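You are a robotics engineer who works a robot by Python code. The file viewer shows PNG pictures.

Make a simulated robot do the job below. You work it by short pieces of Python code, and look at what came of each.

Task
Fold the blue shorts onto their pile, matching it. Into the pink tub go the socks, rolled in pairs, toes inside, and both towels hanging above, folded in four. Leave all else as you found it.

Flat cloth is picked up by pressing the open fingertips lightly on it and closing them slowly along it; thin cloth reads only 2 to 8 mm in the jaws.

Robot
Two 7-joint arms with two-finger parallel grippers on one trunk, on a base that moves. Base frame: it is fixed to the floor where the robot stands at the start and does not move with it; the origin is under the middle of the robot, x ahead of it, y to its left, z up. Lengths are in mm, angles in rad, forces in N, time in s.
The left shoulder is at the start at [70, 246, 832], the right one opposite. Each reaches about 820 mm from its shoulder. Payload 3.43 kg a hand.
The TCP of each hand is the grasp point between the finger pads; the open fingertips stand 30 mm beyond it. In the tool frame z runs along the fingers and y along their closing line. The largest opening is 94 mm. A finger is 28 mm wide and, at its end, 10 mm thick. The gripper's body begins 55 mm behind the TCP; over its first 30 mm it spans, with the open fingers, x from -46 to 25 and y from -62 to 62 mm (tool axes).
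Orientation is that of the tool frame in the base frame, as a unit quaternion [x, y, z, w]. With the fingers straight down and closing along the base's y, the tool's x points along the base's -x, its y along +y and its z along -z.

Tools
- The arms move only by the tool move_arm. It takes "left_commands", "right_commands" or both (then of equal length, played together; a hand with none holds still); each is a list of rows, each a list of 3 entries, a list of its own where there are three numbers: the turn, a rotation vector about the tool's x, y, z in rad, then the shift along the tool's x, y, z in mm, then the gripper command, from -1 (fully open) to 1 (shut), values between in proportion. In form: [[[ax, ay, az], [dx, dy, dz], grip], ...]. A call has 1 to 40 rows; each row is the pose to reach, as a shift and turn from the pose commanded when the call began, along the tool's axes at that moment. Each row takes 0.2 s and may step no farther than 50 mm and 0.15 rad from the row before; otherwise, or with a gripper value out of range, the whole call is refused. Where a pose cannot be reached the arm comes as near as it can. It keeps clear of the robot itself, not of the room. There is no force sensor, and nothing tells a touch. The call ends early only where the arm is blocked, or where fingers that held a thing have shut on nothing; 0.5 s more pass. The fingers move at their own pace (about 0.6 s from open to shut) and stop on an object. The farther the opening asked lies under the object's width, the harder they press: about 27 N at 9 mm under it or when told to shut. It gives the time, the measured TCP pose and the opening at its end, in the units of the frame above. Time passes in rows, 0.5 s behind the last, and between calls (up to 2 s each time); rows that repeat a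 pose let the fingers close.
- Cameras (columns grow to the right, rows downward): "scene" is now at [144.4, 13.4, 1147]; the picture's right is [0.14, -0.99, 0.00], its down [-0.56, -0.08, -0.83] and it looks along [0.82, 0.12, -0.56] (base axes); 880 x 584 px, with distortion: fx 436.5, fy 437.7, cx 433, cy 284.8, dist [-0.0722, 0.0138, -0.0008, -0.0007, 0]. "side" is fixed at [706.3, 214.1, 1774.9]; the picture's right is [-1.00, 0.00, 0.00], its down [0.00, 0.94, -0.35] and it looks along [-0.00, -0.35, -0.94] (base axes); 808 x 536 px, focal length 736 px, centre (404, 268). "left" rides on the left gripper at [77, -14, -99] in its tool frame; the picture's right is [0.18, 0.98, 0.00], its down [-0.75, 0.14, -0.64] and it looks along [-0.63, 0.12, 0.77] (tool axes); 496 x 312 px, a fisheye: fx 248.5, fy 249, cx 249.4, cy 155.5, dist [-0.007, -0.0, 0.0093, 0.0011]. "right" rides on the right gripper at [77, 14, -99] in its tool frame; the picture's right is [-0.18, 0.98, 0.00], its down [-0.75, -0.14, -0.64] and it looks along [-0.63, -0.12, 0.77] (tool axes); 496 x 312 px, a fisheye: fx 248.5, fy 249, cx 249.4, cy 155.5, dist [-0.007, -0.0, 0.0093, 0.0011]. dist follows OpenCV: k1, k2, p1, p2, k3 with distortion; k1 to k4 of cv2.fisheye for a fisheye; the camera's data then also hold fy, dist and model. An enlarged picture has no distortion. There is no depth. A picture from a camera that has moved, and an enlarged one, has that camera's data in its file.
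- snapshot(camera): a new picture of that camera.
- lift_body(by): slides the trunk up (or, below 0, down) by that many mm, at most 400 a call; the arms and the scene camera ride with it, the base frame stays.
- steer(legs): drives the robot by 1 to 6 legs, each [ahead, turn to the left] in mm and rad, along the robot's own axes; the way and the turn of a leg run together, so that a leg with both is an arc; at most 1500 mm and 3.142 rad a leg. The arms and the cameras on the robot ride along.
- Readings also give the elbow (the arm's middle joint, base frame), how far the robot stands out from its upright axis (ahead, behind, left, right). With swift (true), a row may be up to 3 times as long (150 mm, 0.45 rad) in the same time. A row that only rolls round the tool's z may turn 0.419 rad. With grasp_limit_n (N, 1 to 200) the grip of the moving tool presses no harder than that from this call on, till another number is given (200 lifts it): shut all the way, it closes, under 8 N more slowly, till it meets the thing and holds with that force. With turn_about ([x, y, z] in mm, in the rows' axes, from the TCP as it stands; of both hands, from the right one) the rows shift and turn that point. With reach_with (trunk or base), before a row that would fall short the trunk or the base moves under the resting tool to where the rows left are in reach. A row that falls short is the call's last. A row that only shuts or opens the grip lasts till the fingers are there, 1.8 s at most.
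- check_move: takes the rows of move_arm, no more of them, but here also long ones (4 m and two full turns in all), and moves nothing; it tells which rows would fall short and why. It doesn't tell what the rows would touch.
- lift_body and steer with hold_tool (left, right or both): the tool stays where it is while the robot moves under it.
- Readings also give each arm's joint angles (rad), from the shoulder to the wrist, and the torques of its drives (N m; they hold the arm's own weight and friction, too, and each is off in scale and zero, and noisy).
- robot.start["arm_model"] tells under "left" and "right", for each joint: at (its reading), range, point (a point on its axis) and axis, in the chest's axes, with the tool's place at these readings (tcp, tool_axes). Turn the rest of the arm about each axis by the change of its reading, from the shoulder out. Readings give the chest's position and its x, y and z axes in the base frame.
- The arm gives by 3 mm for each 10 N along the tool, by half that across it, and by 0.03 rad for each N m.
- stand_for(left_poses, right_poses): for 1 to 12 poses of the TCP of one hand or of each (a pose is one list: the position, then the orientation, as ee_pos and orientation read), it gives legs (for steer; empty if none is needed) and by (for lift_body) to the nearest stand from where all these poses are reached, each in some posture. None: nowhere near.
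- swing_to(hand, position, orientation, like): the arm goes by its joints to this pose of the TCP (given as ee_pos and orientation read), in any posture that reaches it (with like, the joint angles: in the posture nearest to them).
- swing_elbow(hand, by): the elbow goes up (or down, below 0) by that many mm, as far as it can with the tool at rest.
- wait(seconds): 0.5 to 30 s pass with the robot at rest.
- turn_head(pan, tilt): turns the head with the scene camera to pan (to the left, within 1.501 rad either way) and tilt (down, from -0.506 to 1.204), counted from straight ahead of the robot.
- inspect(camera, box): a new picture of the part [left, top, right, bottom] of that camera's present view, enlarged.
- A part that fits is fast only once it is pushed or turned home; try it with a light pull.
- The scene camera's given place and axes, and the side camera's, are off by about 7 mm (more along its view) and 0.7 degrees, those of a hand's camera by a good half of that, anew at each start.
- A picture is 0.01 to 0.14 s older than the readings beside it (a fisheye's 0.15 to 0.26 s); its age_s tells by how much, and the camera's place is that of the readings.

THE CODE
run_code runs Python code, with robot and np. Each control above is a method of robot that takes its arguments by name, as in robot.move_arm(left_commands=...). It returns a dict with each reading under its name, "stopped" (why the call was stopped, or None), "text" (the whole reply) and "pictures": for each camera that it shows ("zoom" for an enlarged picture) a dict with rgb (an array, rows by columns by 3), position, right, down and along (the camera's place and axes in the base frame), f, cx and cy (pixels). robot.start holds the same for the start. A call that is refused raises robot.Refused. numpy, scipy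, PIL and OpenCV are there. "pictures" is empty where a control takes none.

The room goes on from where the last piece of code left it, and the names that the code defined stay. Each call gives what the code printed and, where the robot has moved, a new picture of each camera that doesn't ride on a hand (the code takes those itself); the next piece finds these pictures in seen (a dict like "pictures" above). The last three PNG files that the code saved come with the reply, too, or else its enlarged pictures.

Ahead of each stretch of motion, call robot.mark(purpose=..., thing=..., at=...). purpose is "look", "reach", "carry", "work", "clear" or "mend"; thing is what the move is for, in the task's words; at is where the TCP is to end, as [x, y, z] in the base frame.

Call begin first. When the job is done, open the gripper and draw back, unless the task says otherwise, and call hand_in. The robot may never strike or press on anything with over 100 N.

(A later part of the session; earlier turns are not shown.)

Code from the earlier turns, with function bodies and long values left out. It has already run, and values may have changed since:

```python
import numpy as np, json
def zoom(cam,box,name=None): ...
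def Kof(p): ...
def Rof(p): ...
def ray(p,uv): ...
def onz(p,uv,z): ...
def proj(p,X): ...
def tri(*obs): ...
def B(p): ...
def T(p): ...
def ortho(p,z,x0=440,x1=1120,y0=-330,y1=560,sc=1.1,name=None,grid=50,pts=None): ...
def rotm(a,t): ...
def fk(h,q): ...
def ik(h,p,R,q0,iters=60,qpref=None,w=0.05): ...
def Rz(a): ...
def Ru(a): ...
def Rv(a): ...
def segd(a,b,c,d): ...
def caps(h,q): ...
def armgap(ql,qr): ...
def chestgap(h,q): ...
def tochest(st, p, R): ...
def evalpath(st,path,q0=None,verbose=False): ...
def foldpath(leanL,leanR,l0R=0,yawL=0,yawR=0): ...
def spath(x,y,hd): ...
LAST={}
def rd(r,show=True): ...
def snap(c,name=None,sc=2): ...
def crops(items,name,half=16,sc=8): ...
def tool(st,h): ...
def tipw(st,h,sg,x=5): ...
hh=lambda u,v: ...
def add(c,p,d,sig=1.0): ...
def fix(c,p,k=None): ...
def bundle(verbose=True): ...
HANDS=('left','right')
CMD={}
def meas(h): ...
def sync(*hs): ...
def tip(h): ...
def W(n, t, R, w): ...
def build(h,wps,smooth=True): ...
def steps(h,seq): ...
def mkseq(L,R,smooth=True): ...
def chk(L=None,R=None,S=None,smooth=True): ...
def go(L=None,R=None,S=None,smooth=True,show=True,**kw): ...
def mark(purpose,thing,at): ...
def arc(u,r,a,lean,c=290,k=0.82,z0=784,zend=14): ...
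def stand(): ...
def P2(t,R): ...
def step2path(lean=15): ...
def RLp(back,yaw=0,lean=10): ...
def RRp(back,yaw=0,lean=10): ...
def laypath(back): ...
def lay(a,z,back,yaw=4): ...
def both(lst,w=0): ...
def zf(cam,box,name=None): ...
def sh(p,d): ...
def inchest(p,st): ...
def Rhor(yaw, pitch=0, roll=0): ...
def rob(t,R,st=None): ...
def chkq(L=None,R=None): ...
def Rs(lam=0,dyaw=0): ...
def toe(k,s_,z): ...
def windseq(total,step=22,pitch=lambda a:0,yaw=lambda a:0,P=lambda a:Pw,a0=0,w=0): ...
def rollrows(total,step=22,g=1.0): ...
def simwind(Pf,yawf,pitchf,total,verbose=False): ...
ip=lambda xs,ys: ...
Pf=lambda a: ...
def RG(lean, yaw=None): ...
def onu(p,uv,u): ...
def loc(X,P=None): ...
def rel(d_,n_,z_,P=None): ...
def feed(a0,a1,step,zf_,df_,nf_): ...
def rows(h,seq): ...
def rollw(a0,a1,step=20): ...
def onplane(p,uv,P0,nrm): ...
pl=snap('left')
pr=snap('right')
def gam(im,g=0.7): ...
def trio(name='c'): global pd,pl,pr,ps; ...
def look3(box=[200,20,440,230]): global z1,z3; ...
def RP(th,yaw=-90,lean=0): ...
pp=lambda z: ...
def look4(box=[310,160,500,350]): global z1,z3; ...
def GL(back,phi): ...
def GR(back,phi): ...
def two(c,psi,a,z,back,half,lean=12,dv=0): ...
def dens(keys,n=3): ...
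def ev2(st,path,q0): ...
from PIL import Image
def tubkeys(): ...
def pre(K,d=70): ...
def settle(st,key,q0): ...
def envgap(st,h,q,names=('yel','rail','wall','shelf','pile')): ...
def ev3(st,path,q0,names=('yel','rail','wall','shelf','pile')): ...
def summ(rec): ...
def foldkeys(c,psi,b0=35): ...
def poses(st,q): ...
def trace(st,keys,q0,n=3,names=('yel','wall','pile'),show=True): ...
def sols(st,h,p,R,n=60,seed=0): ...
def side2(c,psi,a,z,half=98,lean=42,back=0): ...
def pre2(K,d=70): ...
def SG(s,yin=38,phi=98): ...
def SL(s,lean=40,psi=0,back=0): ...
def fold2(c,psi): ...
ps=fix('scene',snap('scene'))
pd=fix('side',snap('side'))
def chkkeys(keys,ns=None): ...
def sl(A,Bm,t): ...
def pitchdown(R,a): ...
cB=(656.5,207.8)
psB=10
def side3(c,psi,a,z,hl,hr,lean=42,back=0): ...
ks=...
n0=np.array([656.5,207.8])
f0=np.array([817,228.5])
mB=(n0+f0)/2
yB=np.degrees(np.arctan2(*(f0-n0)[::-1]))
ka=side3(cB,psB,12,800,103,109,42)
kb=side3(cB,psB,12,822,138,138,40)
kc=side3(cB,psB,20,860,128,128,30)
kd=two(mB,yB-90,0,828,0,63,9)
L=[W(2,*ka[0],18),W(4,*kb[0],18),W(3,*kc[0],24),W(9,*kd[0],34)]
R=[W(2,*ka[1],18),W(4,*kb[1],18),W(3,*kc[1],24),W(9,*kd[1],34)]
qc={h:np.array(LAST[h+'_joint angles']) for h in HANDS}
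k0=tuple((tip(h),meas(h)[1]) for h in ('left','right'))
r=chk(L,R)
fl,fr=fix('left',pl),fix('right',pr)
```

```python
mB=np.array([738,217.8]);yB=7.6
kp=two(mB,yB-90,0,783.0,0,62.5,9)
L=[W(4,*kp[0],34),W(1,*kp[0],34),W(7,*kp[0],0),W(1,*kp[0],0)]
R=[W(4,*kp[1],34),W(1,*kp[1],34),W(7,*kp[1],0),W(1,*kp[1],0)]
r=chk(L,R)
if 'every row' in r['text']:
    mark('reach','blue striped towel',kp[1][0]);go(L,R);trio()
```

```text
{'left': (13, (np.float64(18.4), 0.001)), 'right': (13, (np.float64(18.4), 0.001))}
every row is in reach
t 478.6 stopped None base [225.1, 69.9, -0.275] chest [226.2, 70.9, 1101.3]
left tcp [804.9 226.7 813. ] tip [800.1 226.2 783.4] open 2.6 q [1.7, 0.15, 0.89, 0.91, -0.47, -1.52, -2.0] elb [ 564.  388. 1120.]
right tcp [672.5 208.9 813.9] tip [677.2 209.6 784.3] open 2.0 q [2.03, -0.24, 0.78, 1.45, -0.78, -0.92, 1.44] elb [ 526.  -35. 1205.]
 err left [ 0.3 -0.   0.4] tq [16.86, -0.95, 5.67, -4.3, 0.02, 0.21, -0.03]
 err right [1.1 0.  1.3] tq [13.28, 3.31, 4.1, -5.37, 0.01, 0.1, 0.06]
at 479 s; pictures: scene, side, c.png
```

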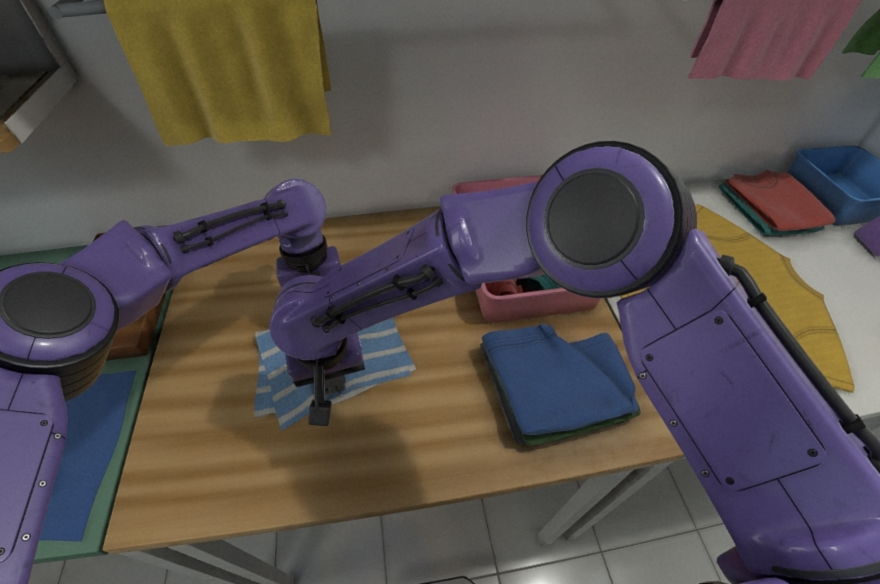

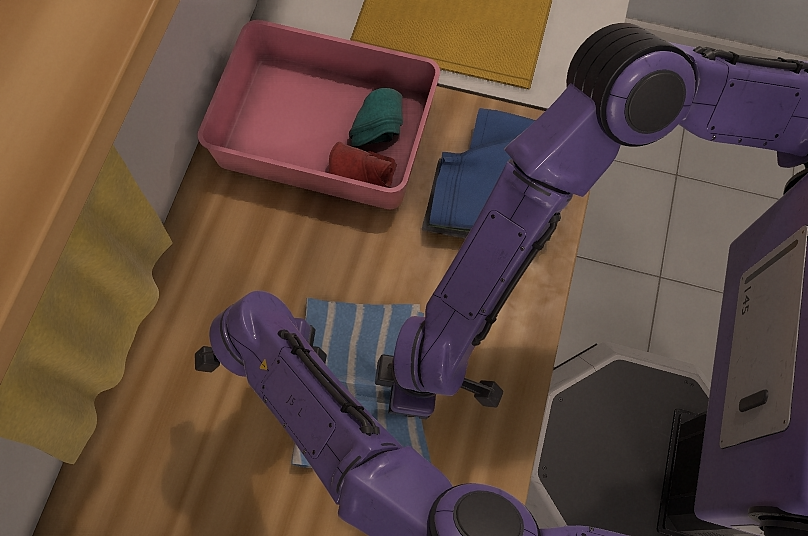

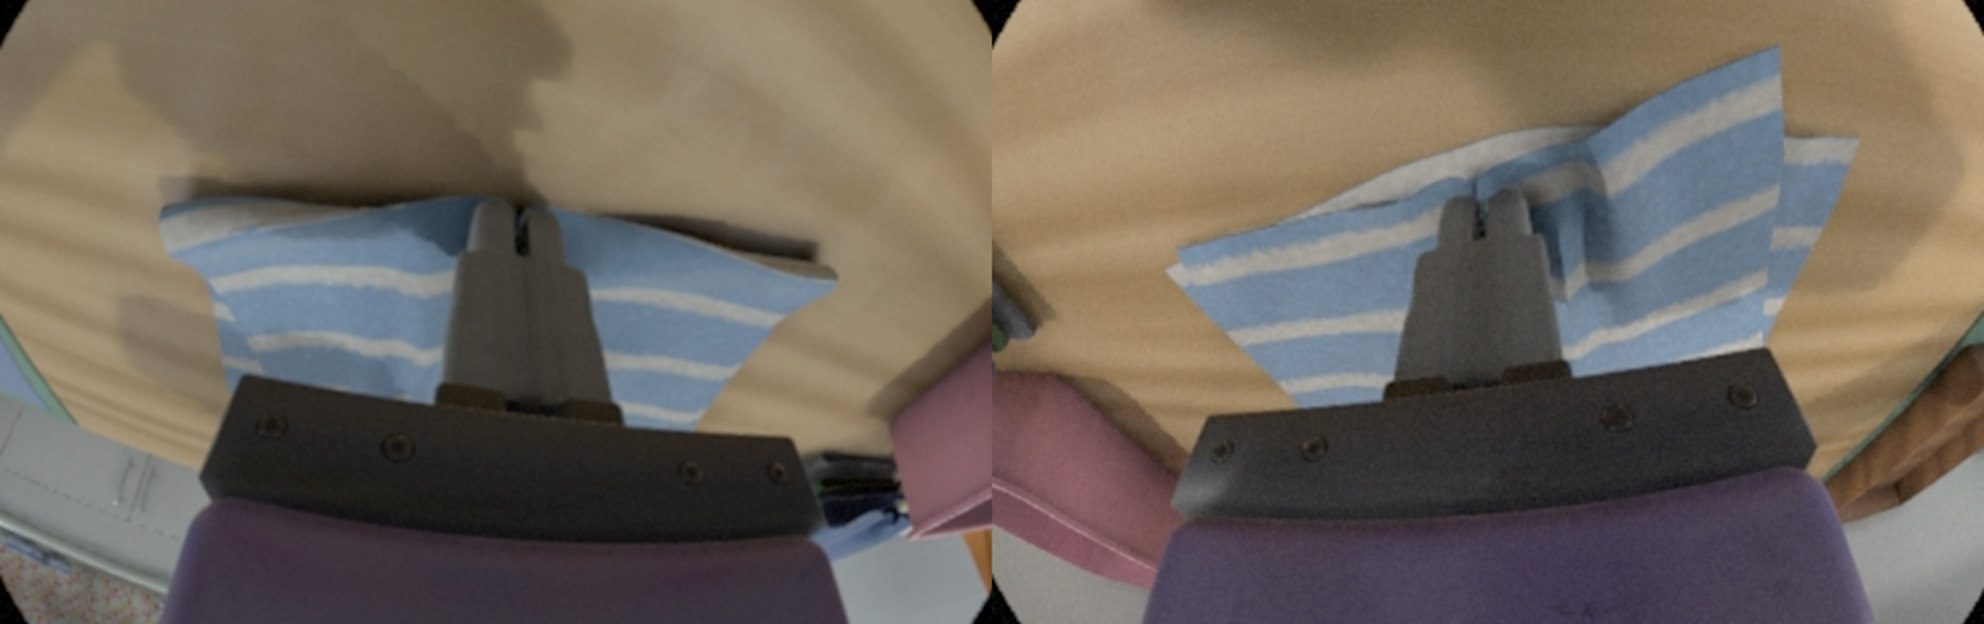

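```python
fl,fr=fix('left',pl),fix('right',pr)
print(T(onz(fr,np.array([hh(174,271),hh(187,249),hh(866,139),hh(787,46),hh(560,128)]),783)).round(1))
print(T(onz(fl,np.array([hh(163,210),hh(836,280)]),790)).round(1))
a=zoom('right',(170,40,330,150));b=zoom('left',(190,70,330,160))
Image.fromarray(gam(a['rgb'])).resize((992,int(992*a['rgb'].shape[0]/a['rgb'].shape[1])),Image.BICUBIC).save('a.png');Image.fromarray(gam(b['rgb'])).resize((992,int(992*b['rgb'].shape[0]/b['rgb'].shape[1])),Image.BICUBIC).save('b.png')
c=zoom('scene',(240,310,430,440));Image.fromarray(gam(c['rgb'])).save('c.png')
```

```text
[[683.4  86.7 783. ]
 [673.8  98.7 783. ]
 [641.7 331.9 783. ]
 [615.  291.  783. ]
 [643.3 228.4 783. ]]
[[782.6 340.4 790. ]
 [831.2 112.  790. ]]
at 479 s; pictures: a.png, b.png, c.png
```

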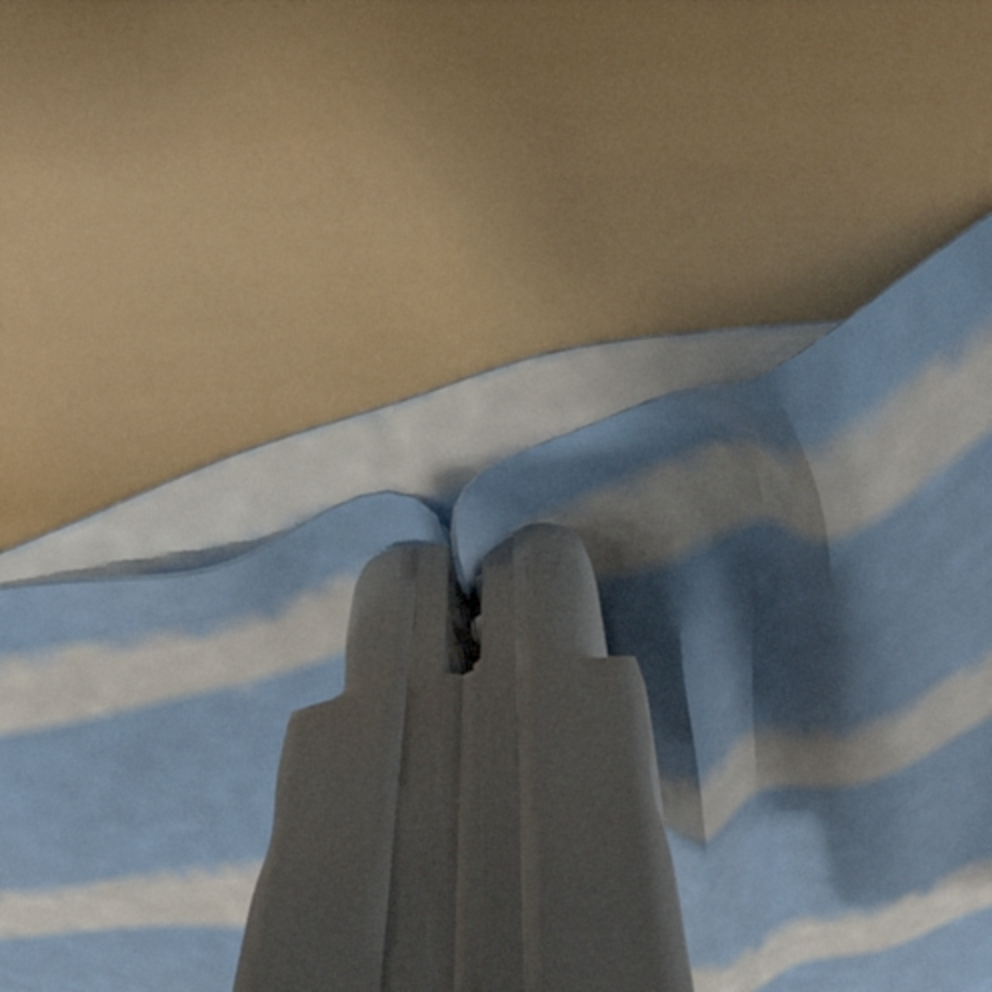

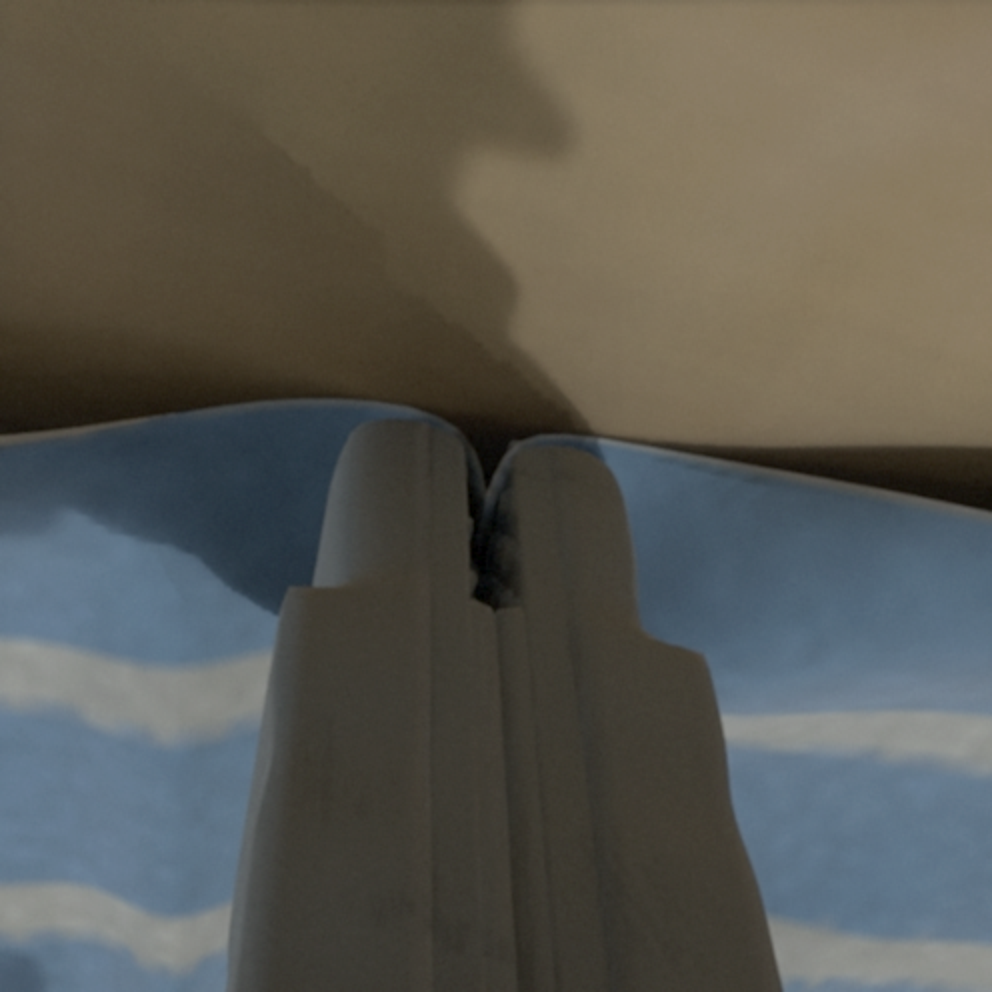

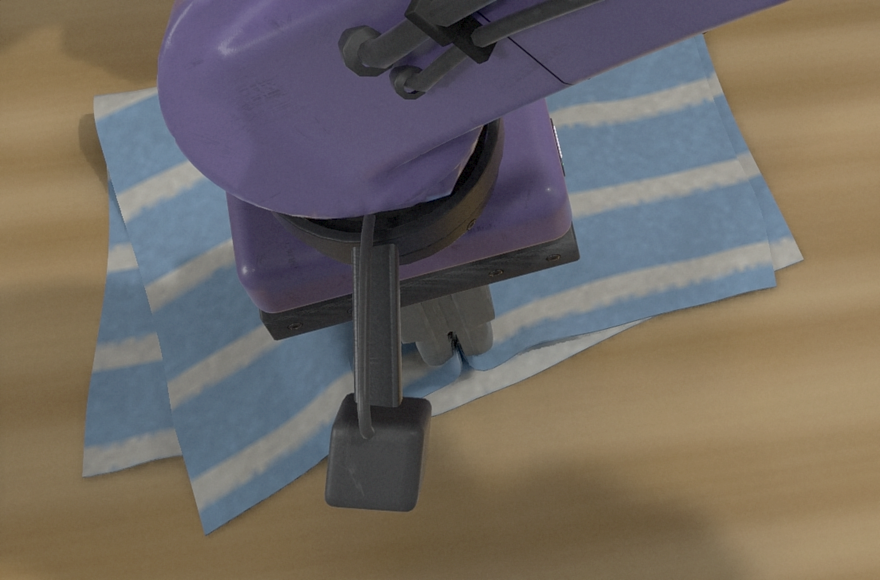

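```python
e=Rz(yB)@np.array([1.,0,0]);p0=kp[1][0];R0=kp[1][1]
Rn=RRp(0,yB-90,4)
pn=p0-13*e
R=[W(2,p0+3*e+[0,0,3],R0,0),W(2,p0+5*e+[0,0,0.5],R0,0),W(6,p0+5*e+[0,0,0.5],R0,34),W(2,p0+3*e+[0,0,16],R0,35),W(2,pn+[0,0,22],Rn,36)]
r=chk(None,R)
if 'every row' in r['text']:
    mark('mend','blue striped towel',pn);go(None,R);trio()
    a=zoom('right',(170,20,330,150));Image.fromarray(gam(a['rgb'])).resize((800,int(800*a['rgb'].shape[0]/a['rgb'].shape[1])),Image.BICUBIC).save('a.png')
    ortho(fix('right',pr),783,600,760,60,360,3,'b',grid=20,pts=[pn])
```

```text
{'right': (14, (np.float64(9.4), 0.044))}
every row is in reach
t 482.3 stopped None base [225.1, 69.9, -0.275] chest [226.6, 70.9, 1101.3]
left tcp [805.2 226.9 813. ] tip [800.5 226.4 783.4] open 2.6 q [1.7, 0.15, 0.89, 0.91, -0.47, -1.52, -2.0] elb [ 564.  388. 1120.]
right tcp [661.4 207.3 834.9] tip [663.6 207.6 805. ] open 34.3 q [2.05, -0.2, 0.83, 1.45, -0.65, -1.04, 1.39] elb [ 526.  -44. 1212.]
 err right [ 0.3 -0.2 -0. ] tq [14.77, 4.89, 5.24, -6.48, -0.05, 0.12, 0.06]
at 482 s; pictures: scene, side, c.png, a.png, b.png
```

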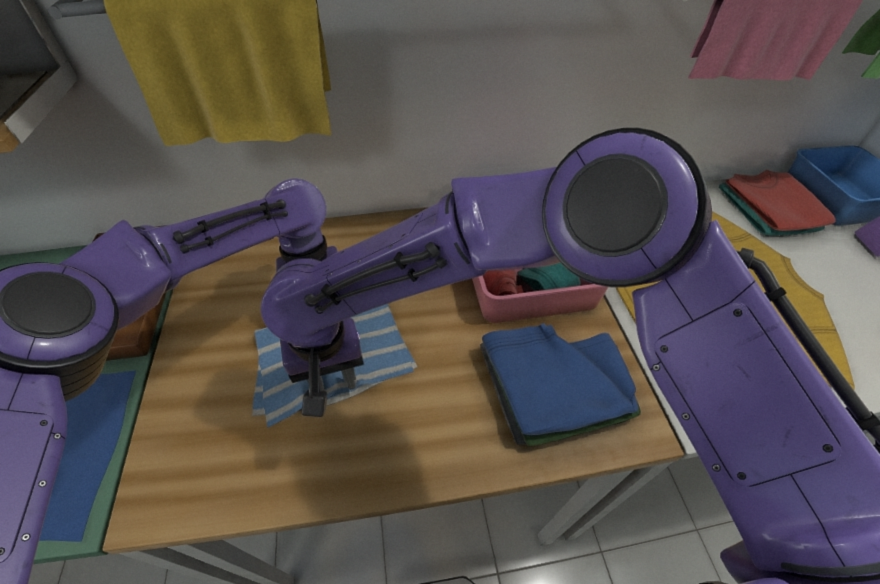

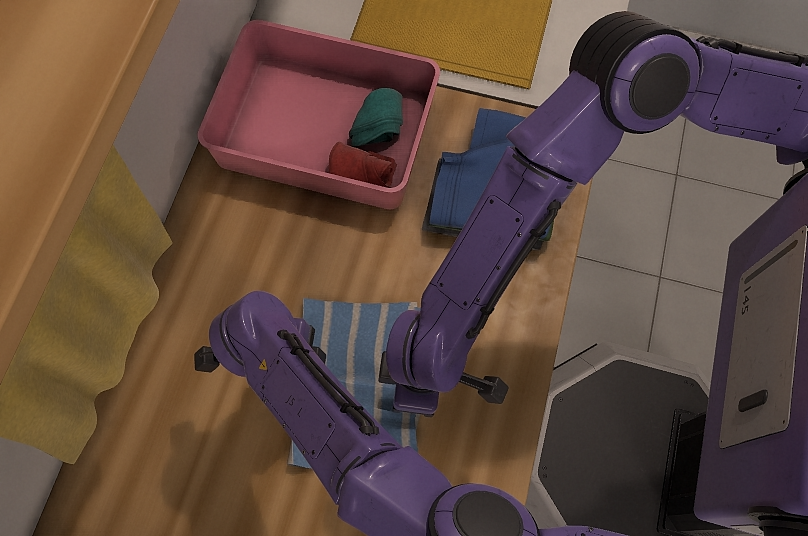

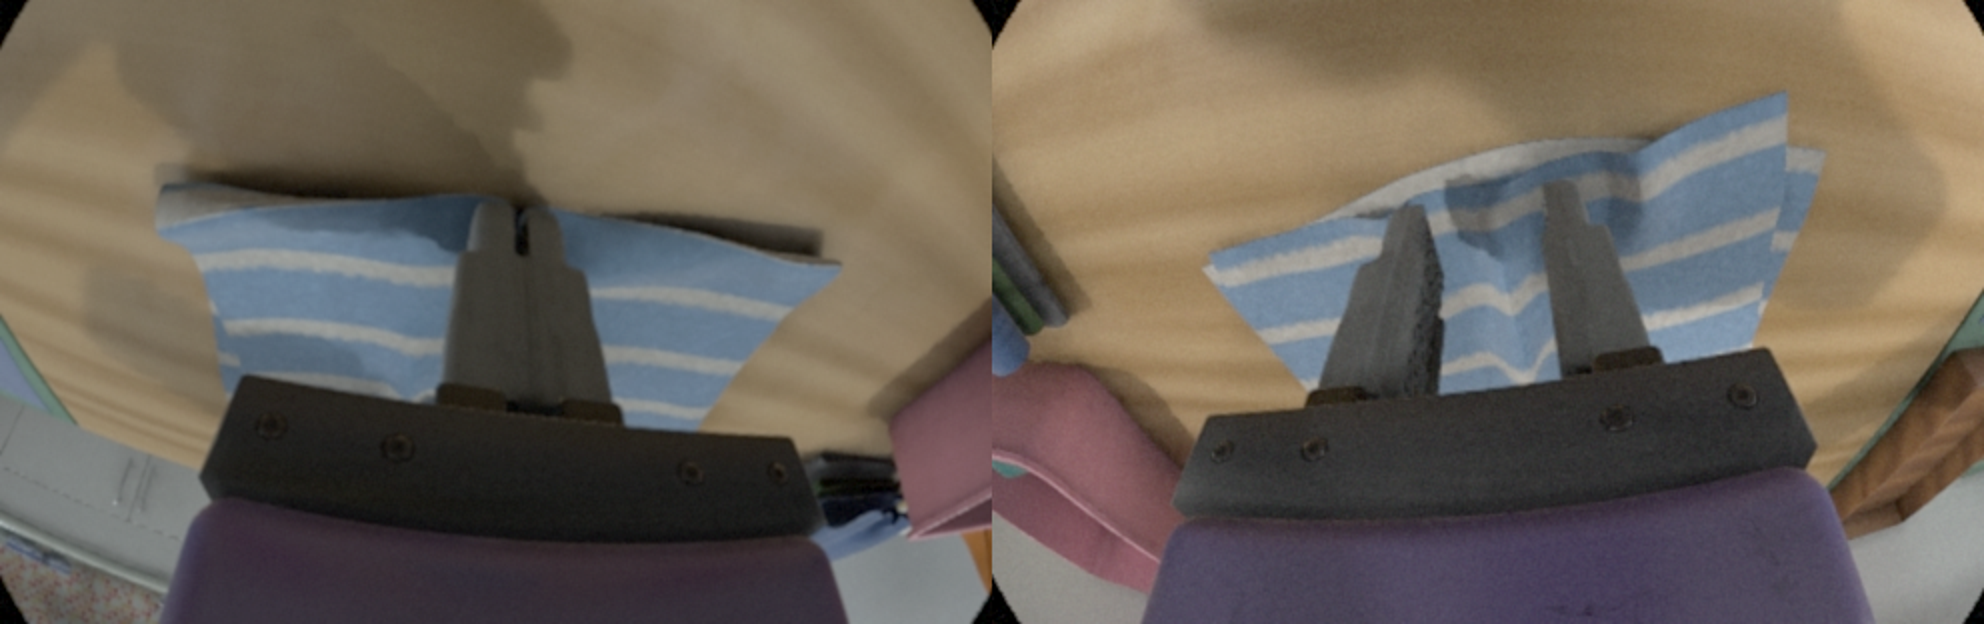

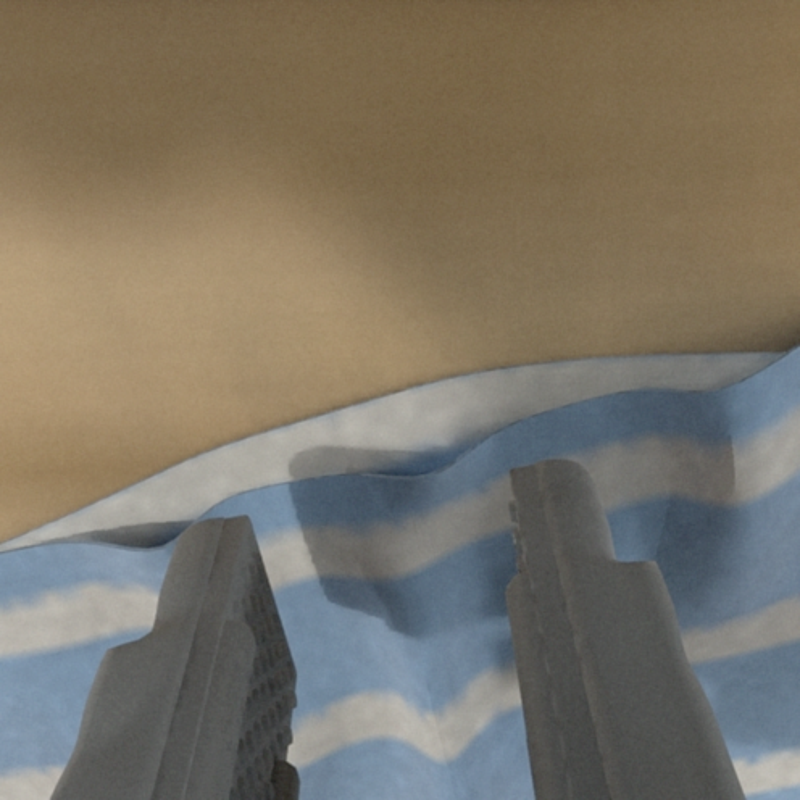

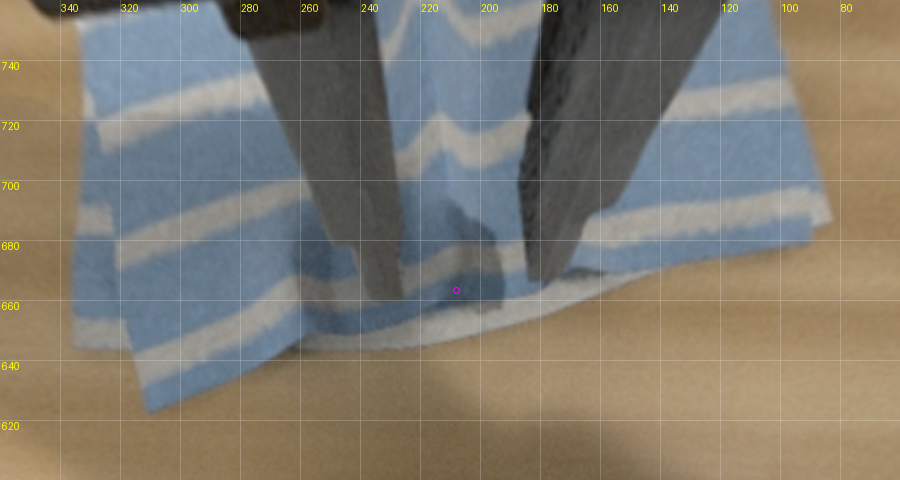

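```python
Rn=RRp(0,12-90,10);pn=np.array([660,207.5,781.5])
R=[W(4,pn,Rn,36),W(1,pn,Rn,36),W(8,pn,Rn,0),W(1,pn,Rn,0)]
r=chk(None,R)
if 'every row' in r['text']:
    mark('mend','blue striped towel',pn);go(None,R);trio()
    a=zoom('right',(170,20,330,150));Image.fromarray(gam(a['rgb'])).resize((800,int(800*a['rgb'].shape[0]/a['rgb'].shape[1])),Image.BICUBIC).save('a.png')
    c=zoom('scene',(240,310,430,440));Image.fromarray(gam(c['rgb'])).save('b.png')
```

```text
{'right': (14, (np.float64(9.9), 0.032))}
every row is in reach
t 486.0 stopped None base [225.1, 69.9, -0.275] chest [226.3, 71.1, 1102.4]
left tcp [805.1 226.9 813. ] tip [800.4 226.4 783.4] open 2.6 q [1.7, 0.15, 0.89, 0.9, -0.47, -1.52, -2.0] elb [ 564.  388. 1121.]
right tcp [655.1 207.2 813.1] tip [660.4 208.3 783.6] open 6.0 q [2.07, -0.24, 0.78, 1.54, -0.85, -0.85, 1.43] elb [ 522.  -36. 1216.]
 err right [0.2 0.8 2.1] tq [12.33, 3.71, 2.52, -4.49, -0.1, -0.33, 0.06]
at 486 s; pictures: scene, side, c.png, a.png, b.png
```

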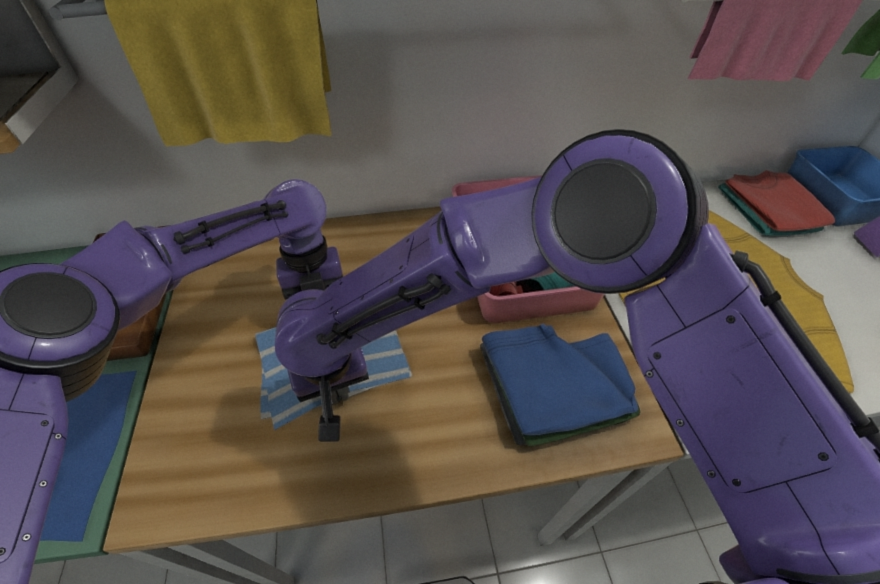

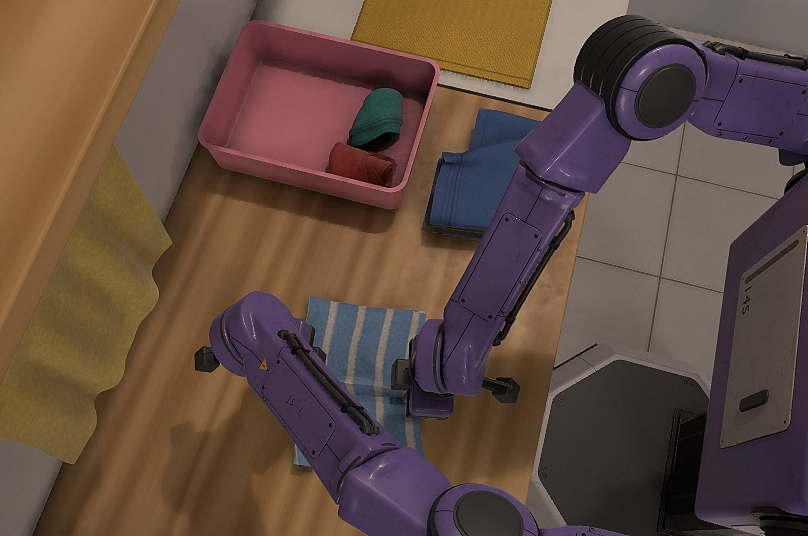

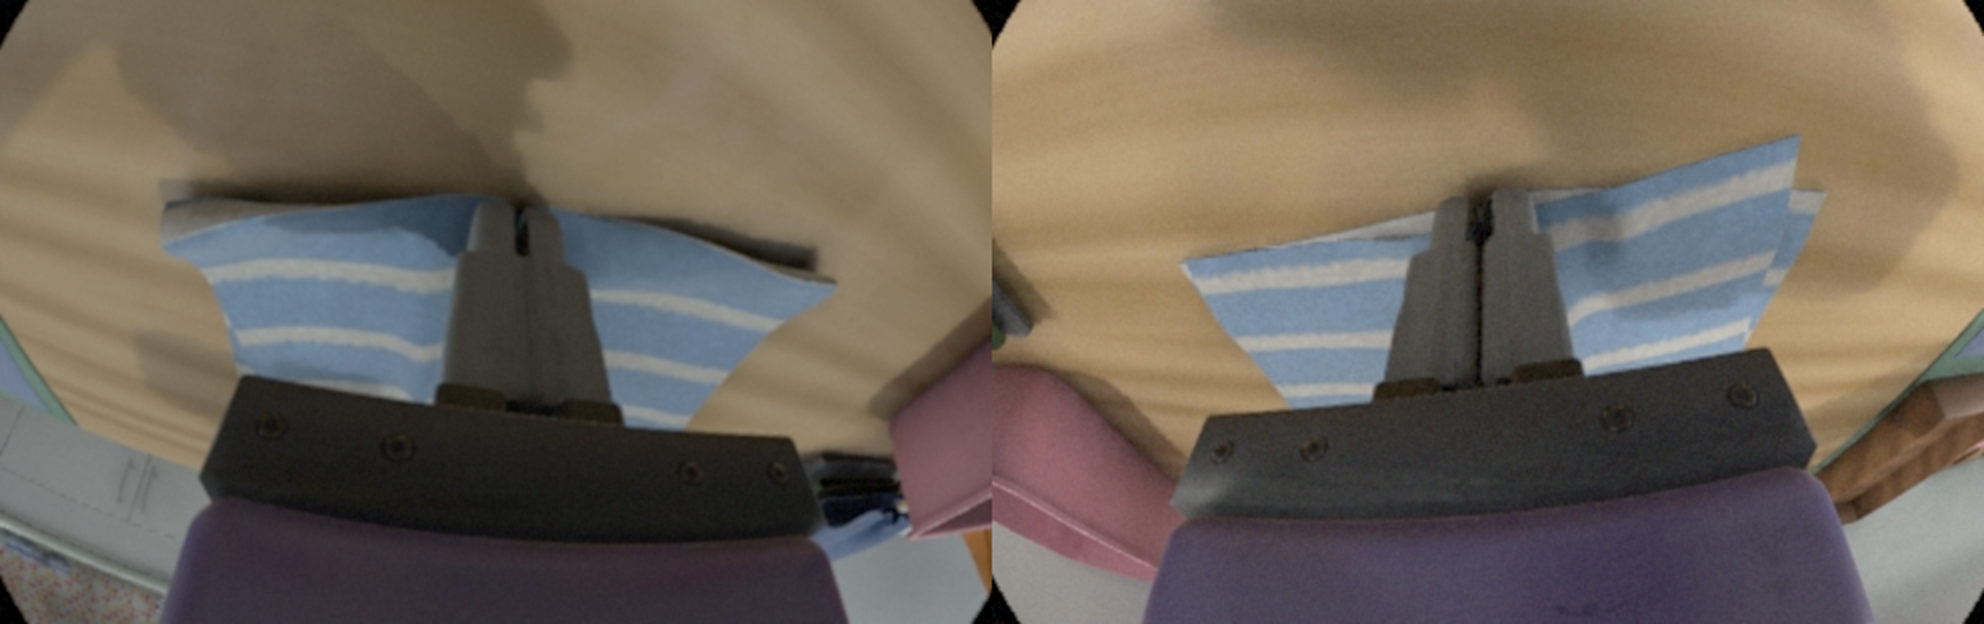

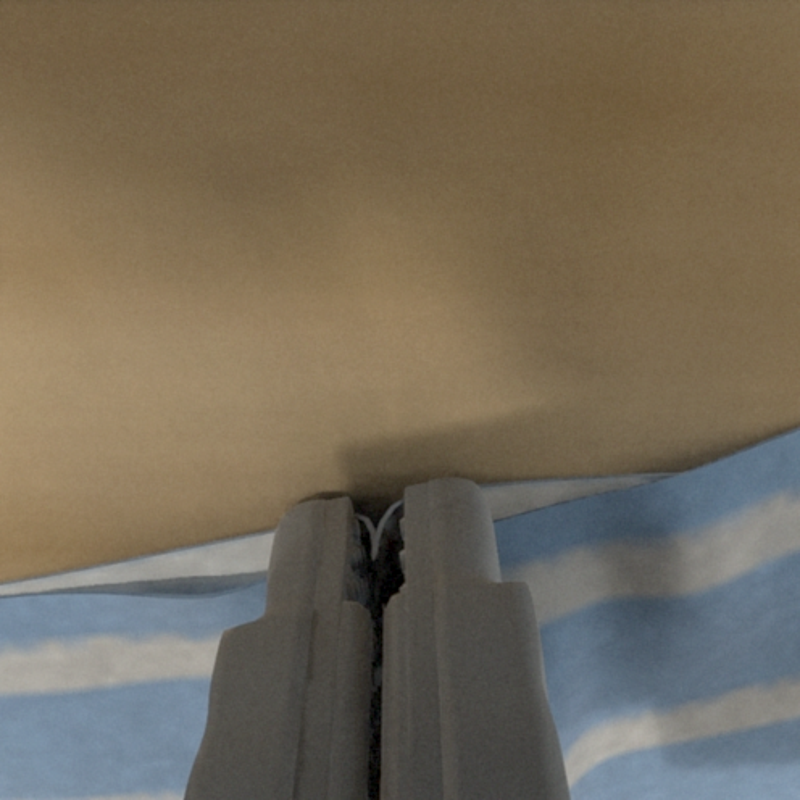

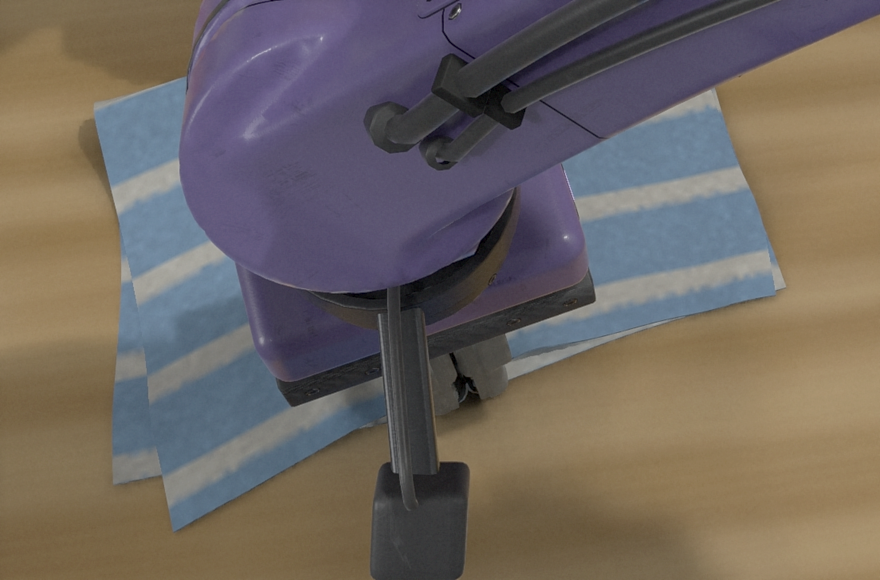

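```python
pL,pR=CMD['left'][0]+30*CMD['left'][1][:,2],CMD['right'][0]+30*CMD['right'][1][:,2]
m=(pL+pR)/2;hf=np.linalg.norm((pL-pR)[:2])/2;y0=np.degrees(np.arctan2(*(pL-pR)[1::-1]))-90;print(m,hf,y0)
ks=[(4,two(m,y0,0,835,0,hf,9.5)),(5,two(m+[-5,-12,0],y0+8,0,920,0,hf,9.5)),(6,two((735,140),-38,0,985,8,hf,9.5)),(8,two((775,40),15,0,1002,20,hf,9.5))]
qc={h:np.array(LAST[h+'_joint angles']) for h in HANDS};k0=tuple((tip(h),meas(h)[1]) for h in ('left','right'))
o=trace(stand(),[k0]+[k for n,k in ks],qc,2,('yel','wall','pile','rail'))
L,R=both(ks,0)
r=chk(L,R)
if 'every row' in r['text']:
    mark('work','blue striped towel',ks[-1][1][1][0]);go(L,R);trio()
```

```text
[729.98 216.78 782.25] 70.58854655662734 -82.44321354100299
[0, 0, 37, 117, 1135, 46] [1.7, 0.2, 0.9, 0.9, -0.4, -1.6, -2.0] [2.1, -0.2, 0.8, 1.6, -0.8, -0.9, 1.5]
[0, 0, 35, 117, 1149, 44] [1.8, 0.2, 0.9, 1.0, -0.4, -1.6, -1.9] [2.1, -0.2, 0.9, 1.6, -0.8, -1.0, 1.5]
[0, 0, 44, 122, 1173, 40] [1.9, 0.2, 0.9, 1.0, -0.4, -1.7, -1.8] [2.2, -0.1, 0.9, 1.6, -0.7, -1.1, 1.4]
[0, 0, 53, 125, 1196, 21] [2.0, 0.2, 0.9, 1.0, -0.3, -1.7, -1.7] [2.3, 0.0, 1.0, 1.7, -0.7, -1.2, 1.4]
[0, 0, 70, 149, 1225, 46] [2.1, 0.3, 0.9, 1.2, -0.3, -1.6, -1.5] [2.3, 0.2, 1.1, 1.7, -0.7, -1.3, 1.0]
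[0, 0, 77, 165, 1255, 81] [2.2, 0.3, 0.9, 1.3, -0.3, -1.4, -1.2] [2.3, 0.4, 1.1, 1.8, -0.8, -1.4, 0.7]
[0, 0, 63, 151, 1224, 119] [2.4, 0.2, 0.8, 1.5, -0.4, -1.1, -0.7] [2.1, 0.6, 1.2, 1.8, -0.9, -1.4, 0.1]
[0, 0, 77, 90, 1186, 147] [2.6, -0.1, 0.7, 1.6, -0.4, -0.9, -0.1] [2.0, 0.8, 1.3, 1.6, -0.9, -1.4, -0.6]
{'left': (23, (np.float64(18.5), 0.118)), 'right': (23, (np.float64(24.1), 0.118))}
every row is in reach
t 491.3 stopped None base [225.1, 69.9, -0.275] chest [227.2, 71.2, 1102.7]
left tcp [ 746.4  111.3 1029.2] tip [ 757.5  109.1 1001.4] open 2.5 q [2.6, -0.08, 0.64, 1.58, -0.34, -0.9, -0.18] elb [ 443.  329. 1336.]
right tcp [ 785.8  -35.8 1028.9] tip [ 794.5  -28.5 1001.1] open 2.9 q [2.02, 0.75, 1.27, 1.61, -0.88, -1.4, -0.66] elb [ 477. -302. 1195.]
 err left [ 0.7  0.9 -0.6] tq [12.38, 5.15, 3.17, -7.35, -0.14, 0.4, -0.01]
 err right [ 1.1 -0.3 -0.9] tq [16.32, -0.98, 8.59, -4.4, -0.25, 0.23, 0.03]
at 492 s; pictures: scene, side, c.png
```

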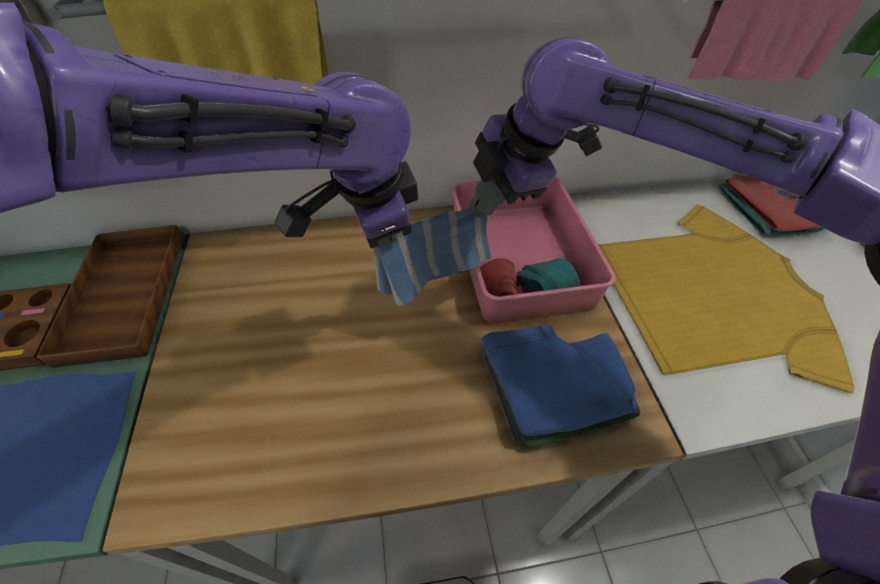

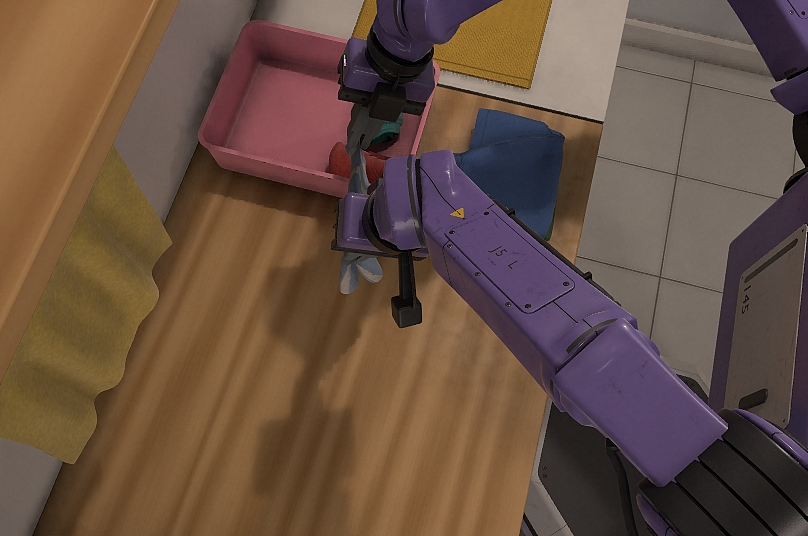

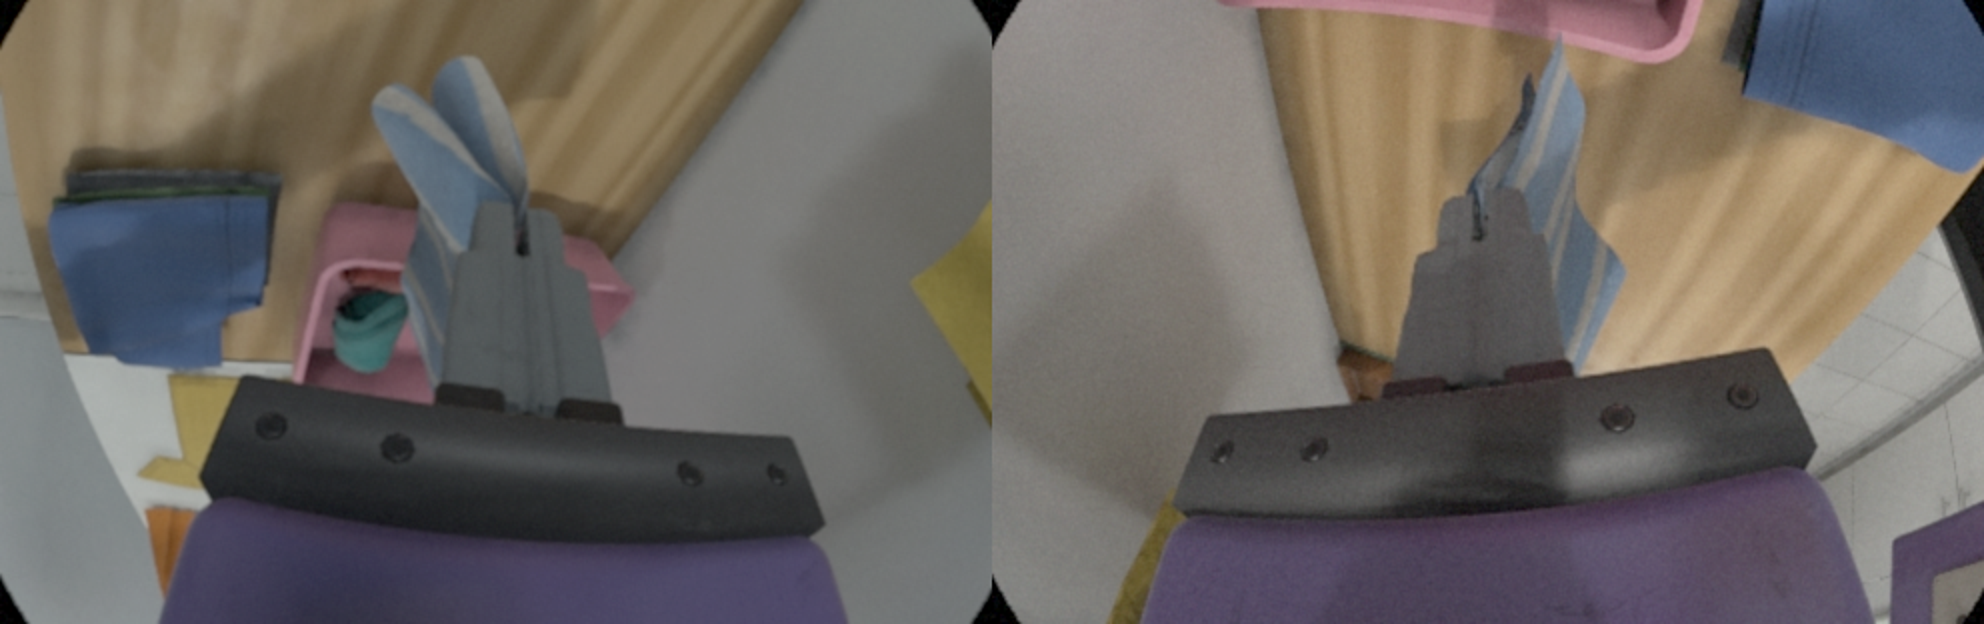

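```python
z1=zf('scene',(350,180,530,320),'z1');z2=zf('side',(310,215,420,305),'z2');fl,fr=fix('left',snap('left')),fix('right',snap('right'))
Image.fromarray(np.hstack([gam(fl['rgb']),gam(fr['rgb'])])).resize((1984,624),Image.BICUBIC).save('c.png')
```

```text
at 492 s; pictures: z1.png, z2.png, c.png
```

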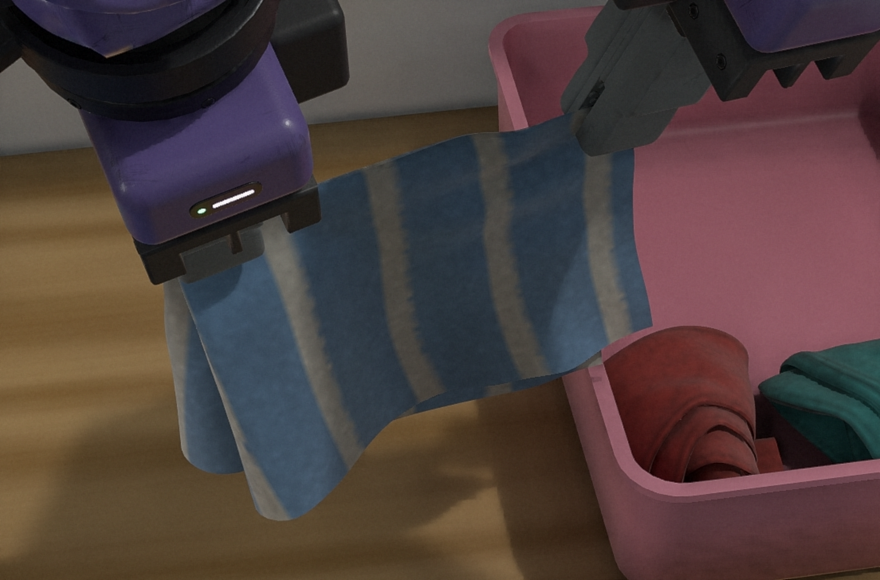

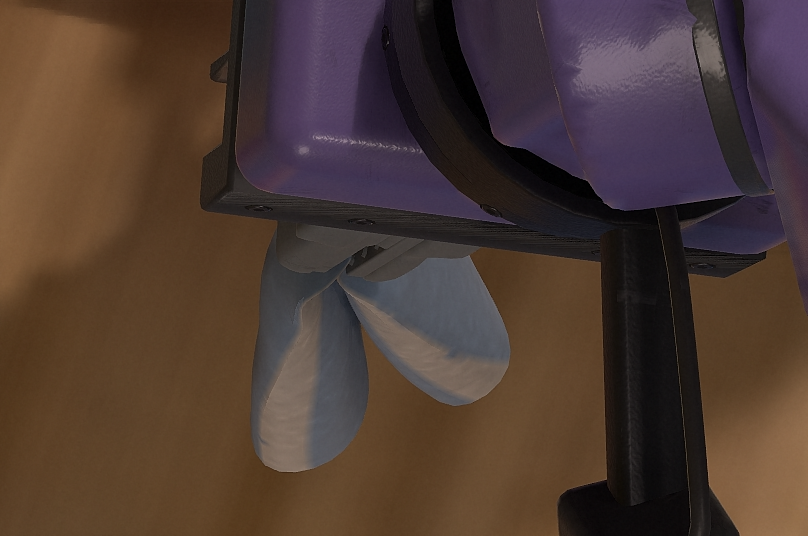

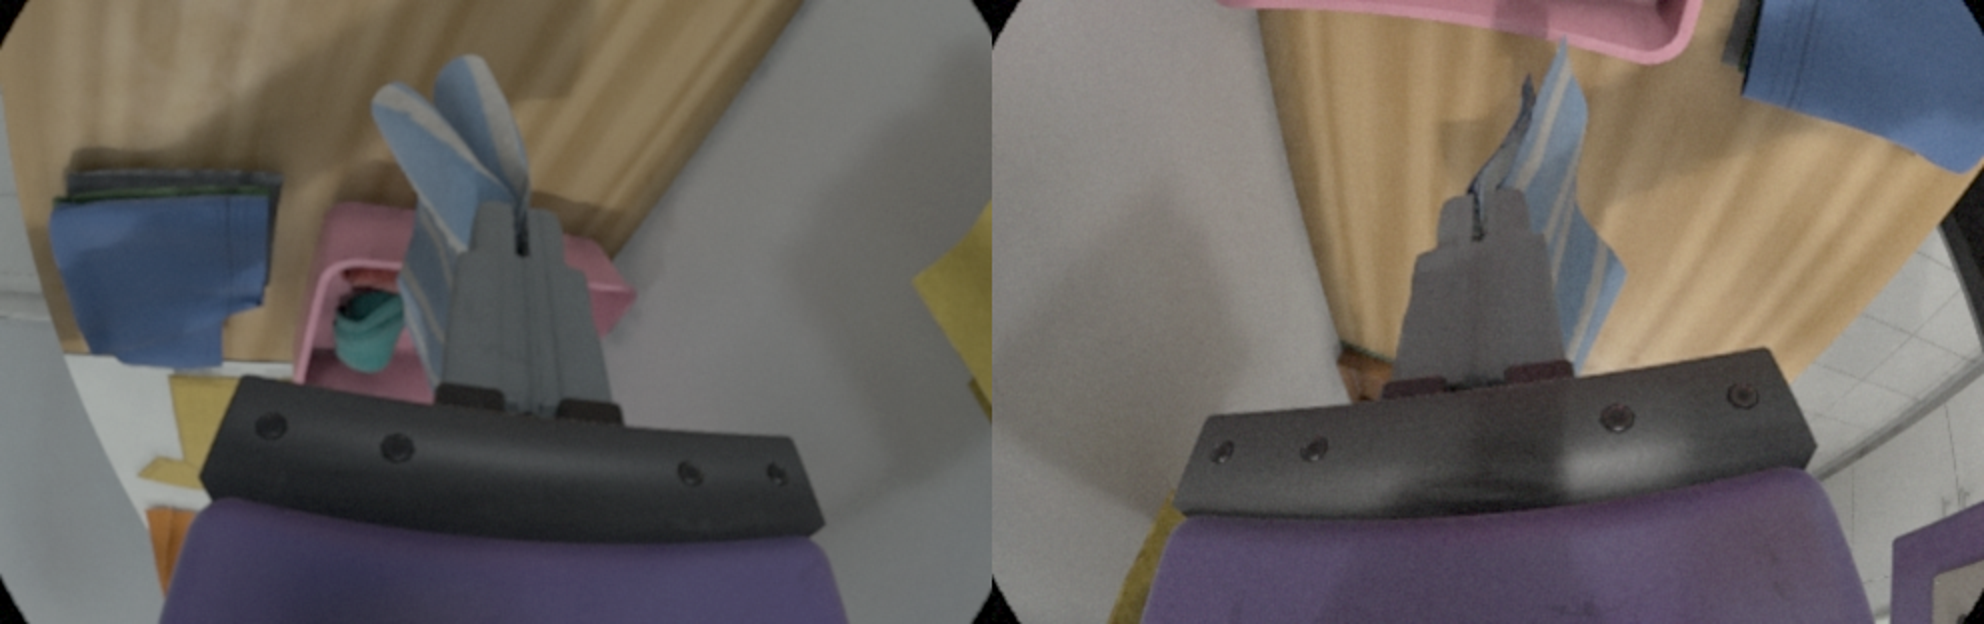

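```python
cm=(tip('left')+tip('right'))/2
loc=lambda X:(Rz(-15)@(T(X)-cm)).round(1)
for nm,obs in (('nearL',[(z1,(275,519)),(z2,(475,402)),(fl,hh(385,88))]),('farL',[(z1,(200,468)),(z2,(290,471)),(fl,hh(470,56))]),('nearR',[(z1,(651,325)),(fr,hh(1564-992,38))])):
    X,e=tri(*obs);print(nm,loc(X),e)
print(loc(B(onplane(fr,np.array([hh(1528-992,72)]),cm-[0,0,115],np.array([0,0,1.]))[0])))
fs,fd=fix('scene',snap('scene')),fix('side',snap('side'))
a=ortho(fs,860,720,1080,-290,0,2.4,'a',grid=20);b=ortho(fd,860,720,1080,-290,0,2.4,'b',grid=20)
```

```text
nearL [ -20.7   65.6 -121.2] [0.4, 2.6, 2.2]
farL [  21.    79.2 -130. ] [0.7, 1.2, 1.8]
nearR [  -4.3  -96.8 -104.6] [1.3, 1.3]
[  19.4  -74.9 -115. ]
at 492 s; pictures: a.png, b.png
```

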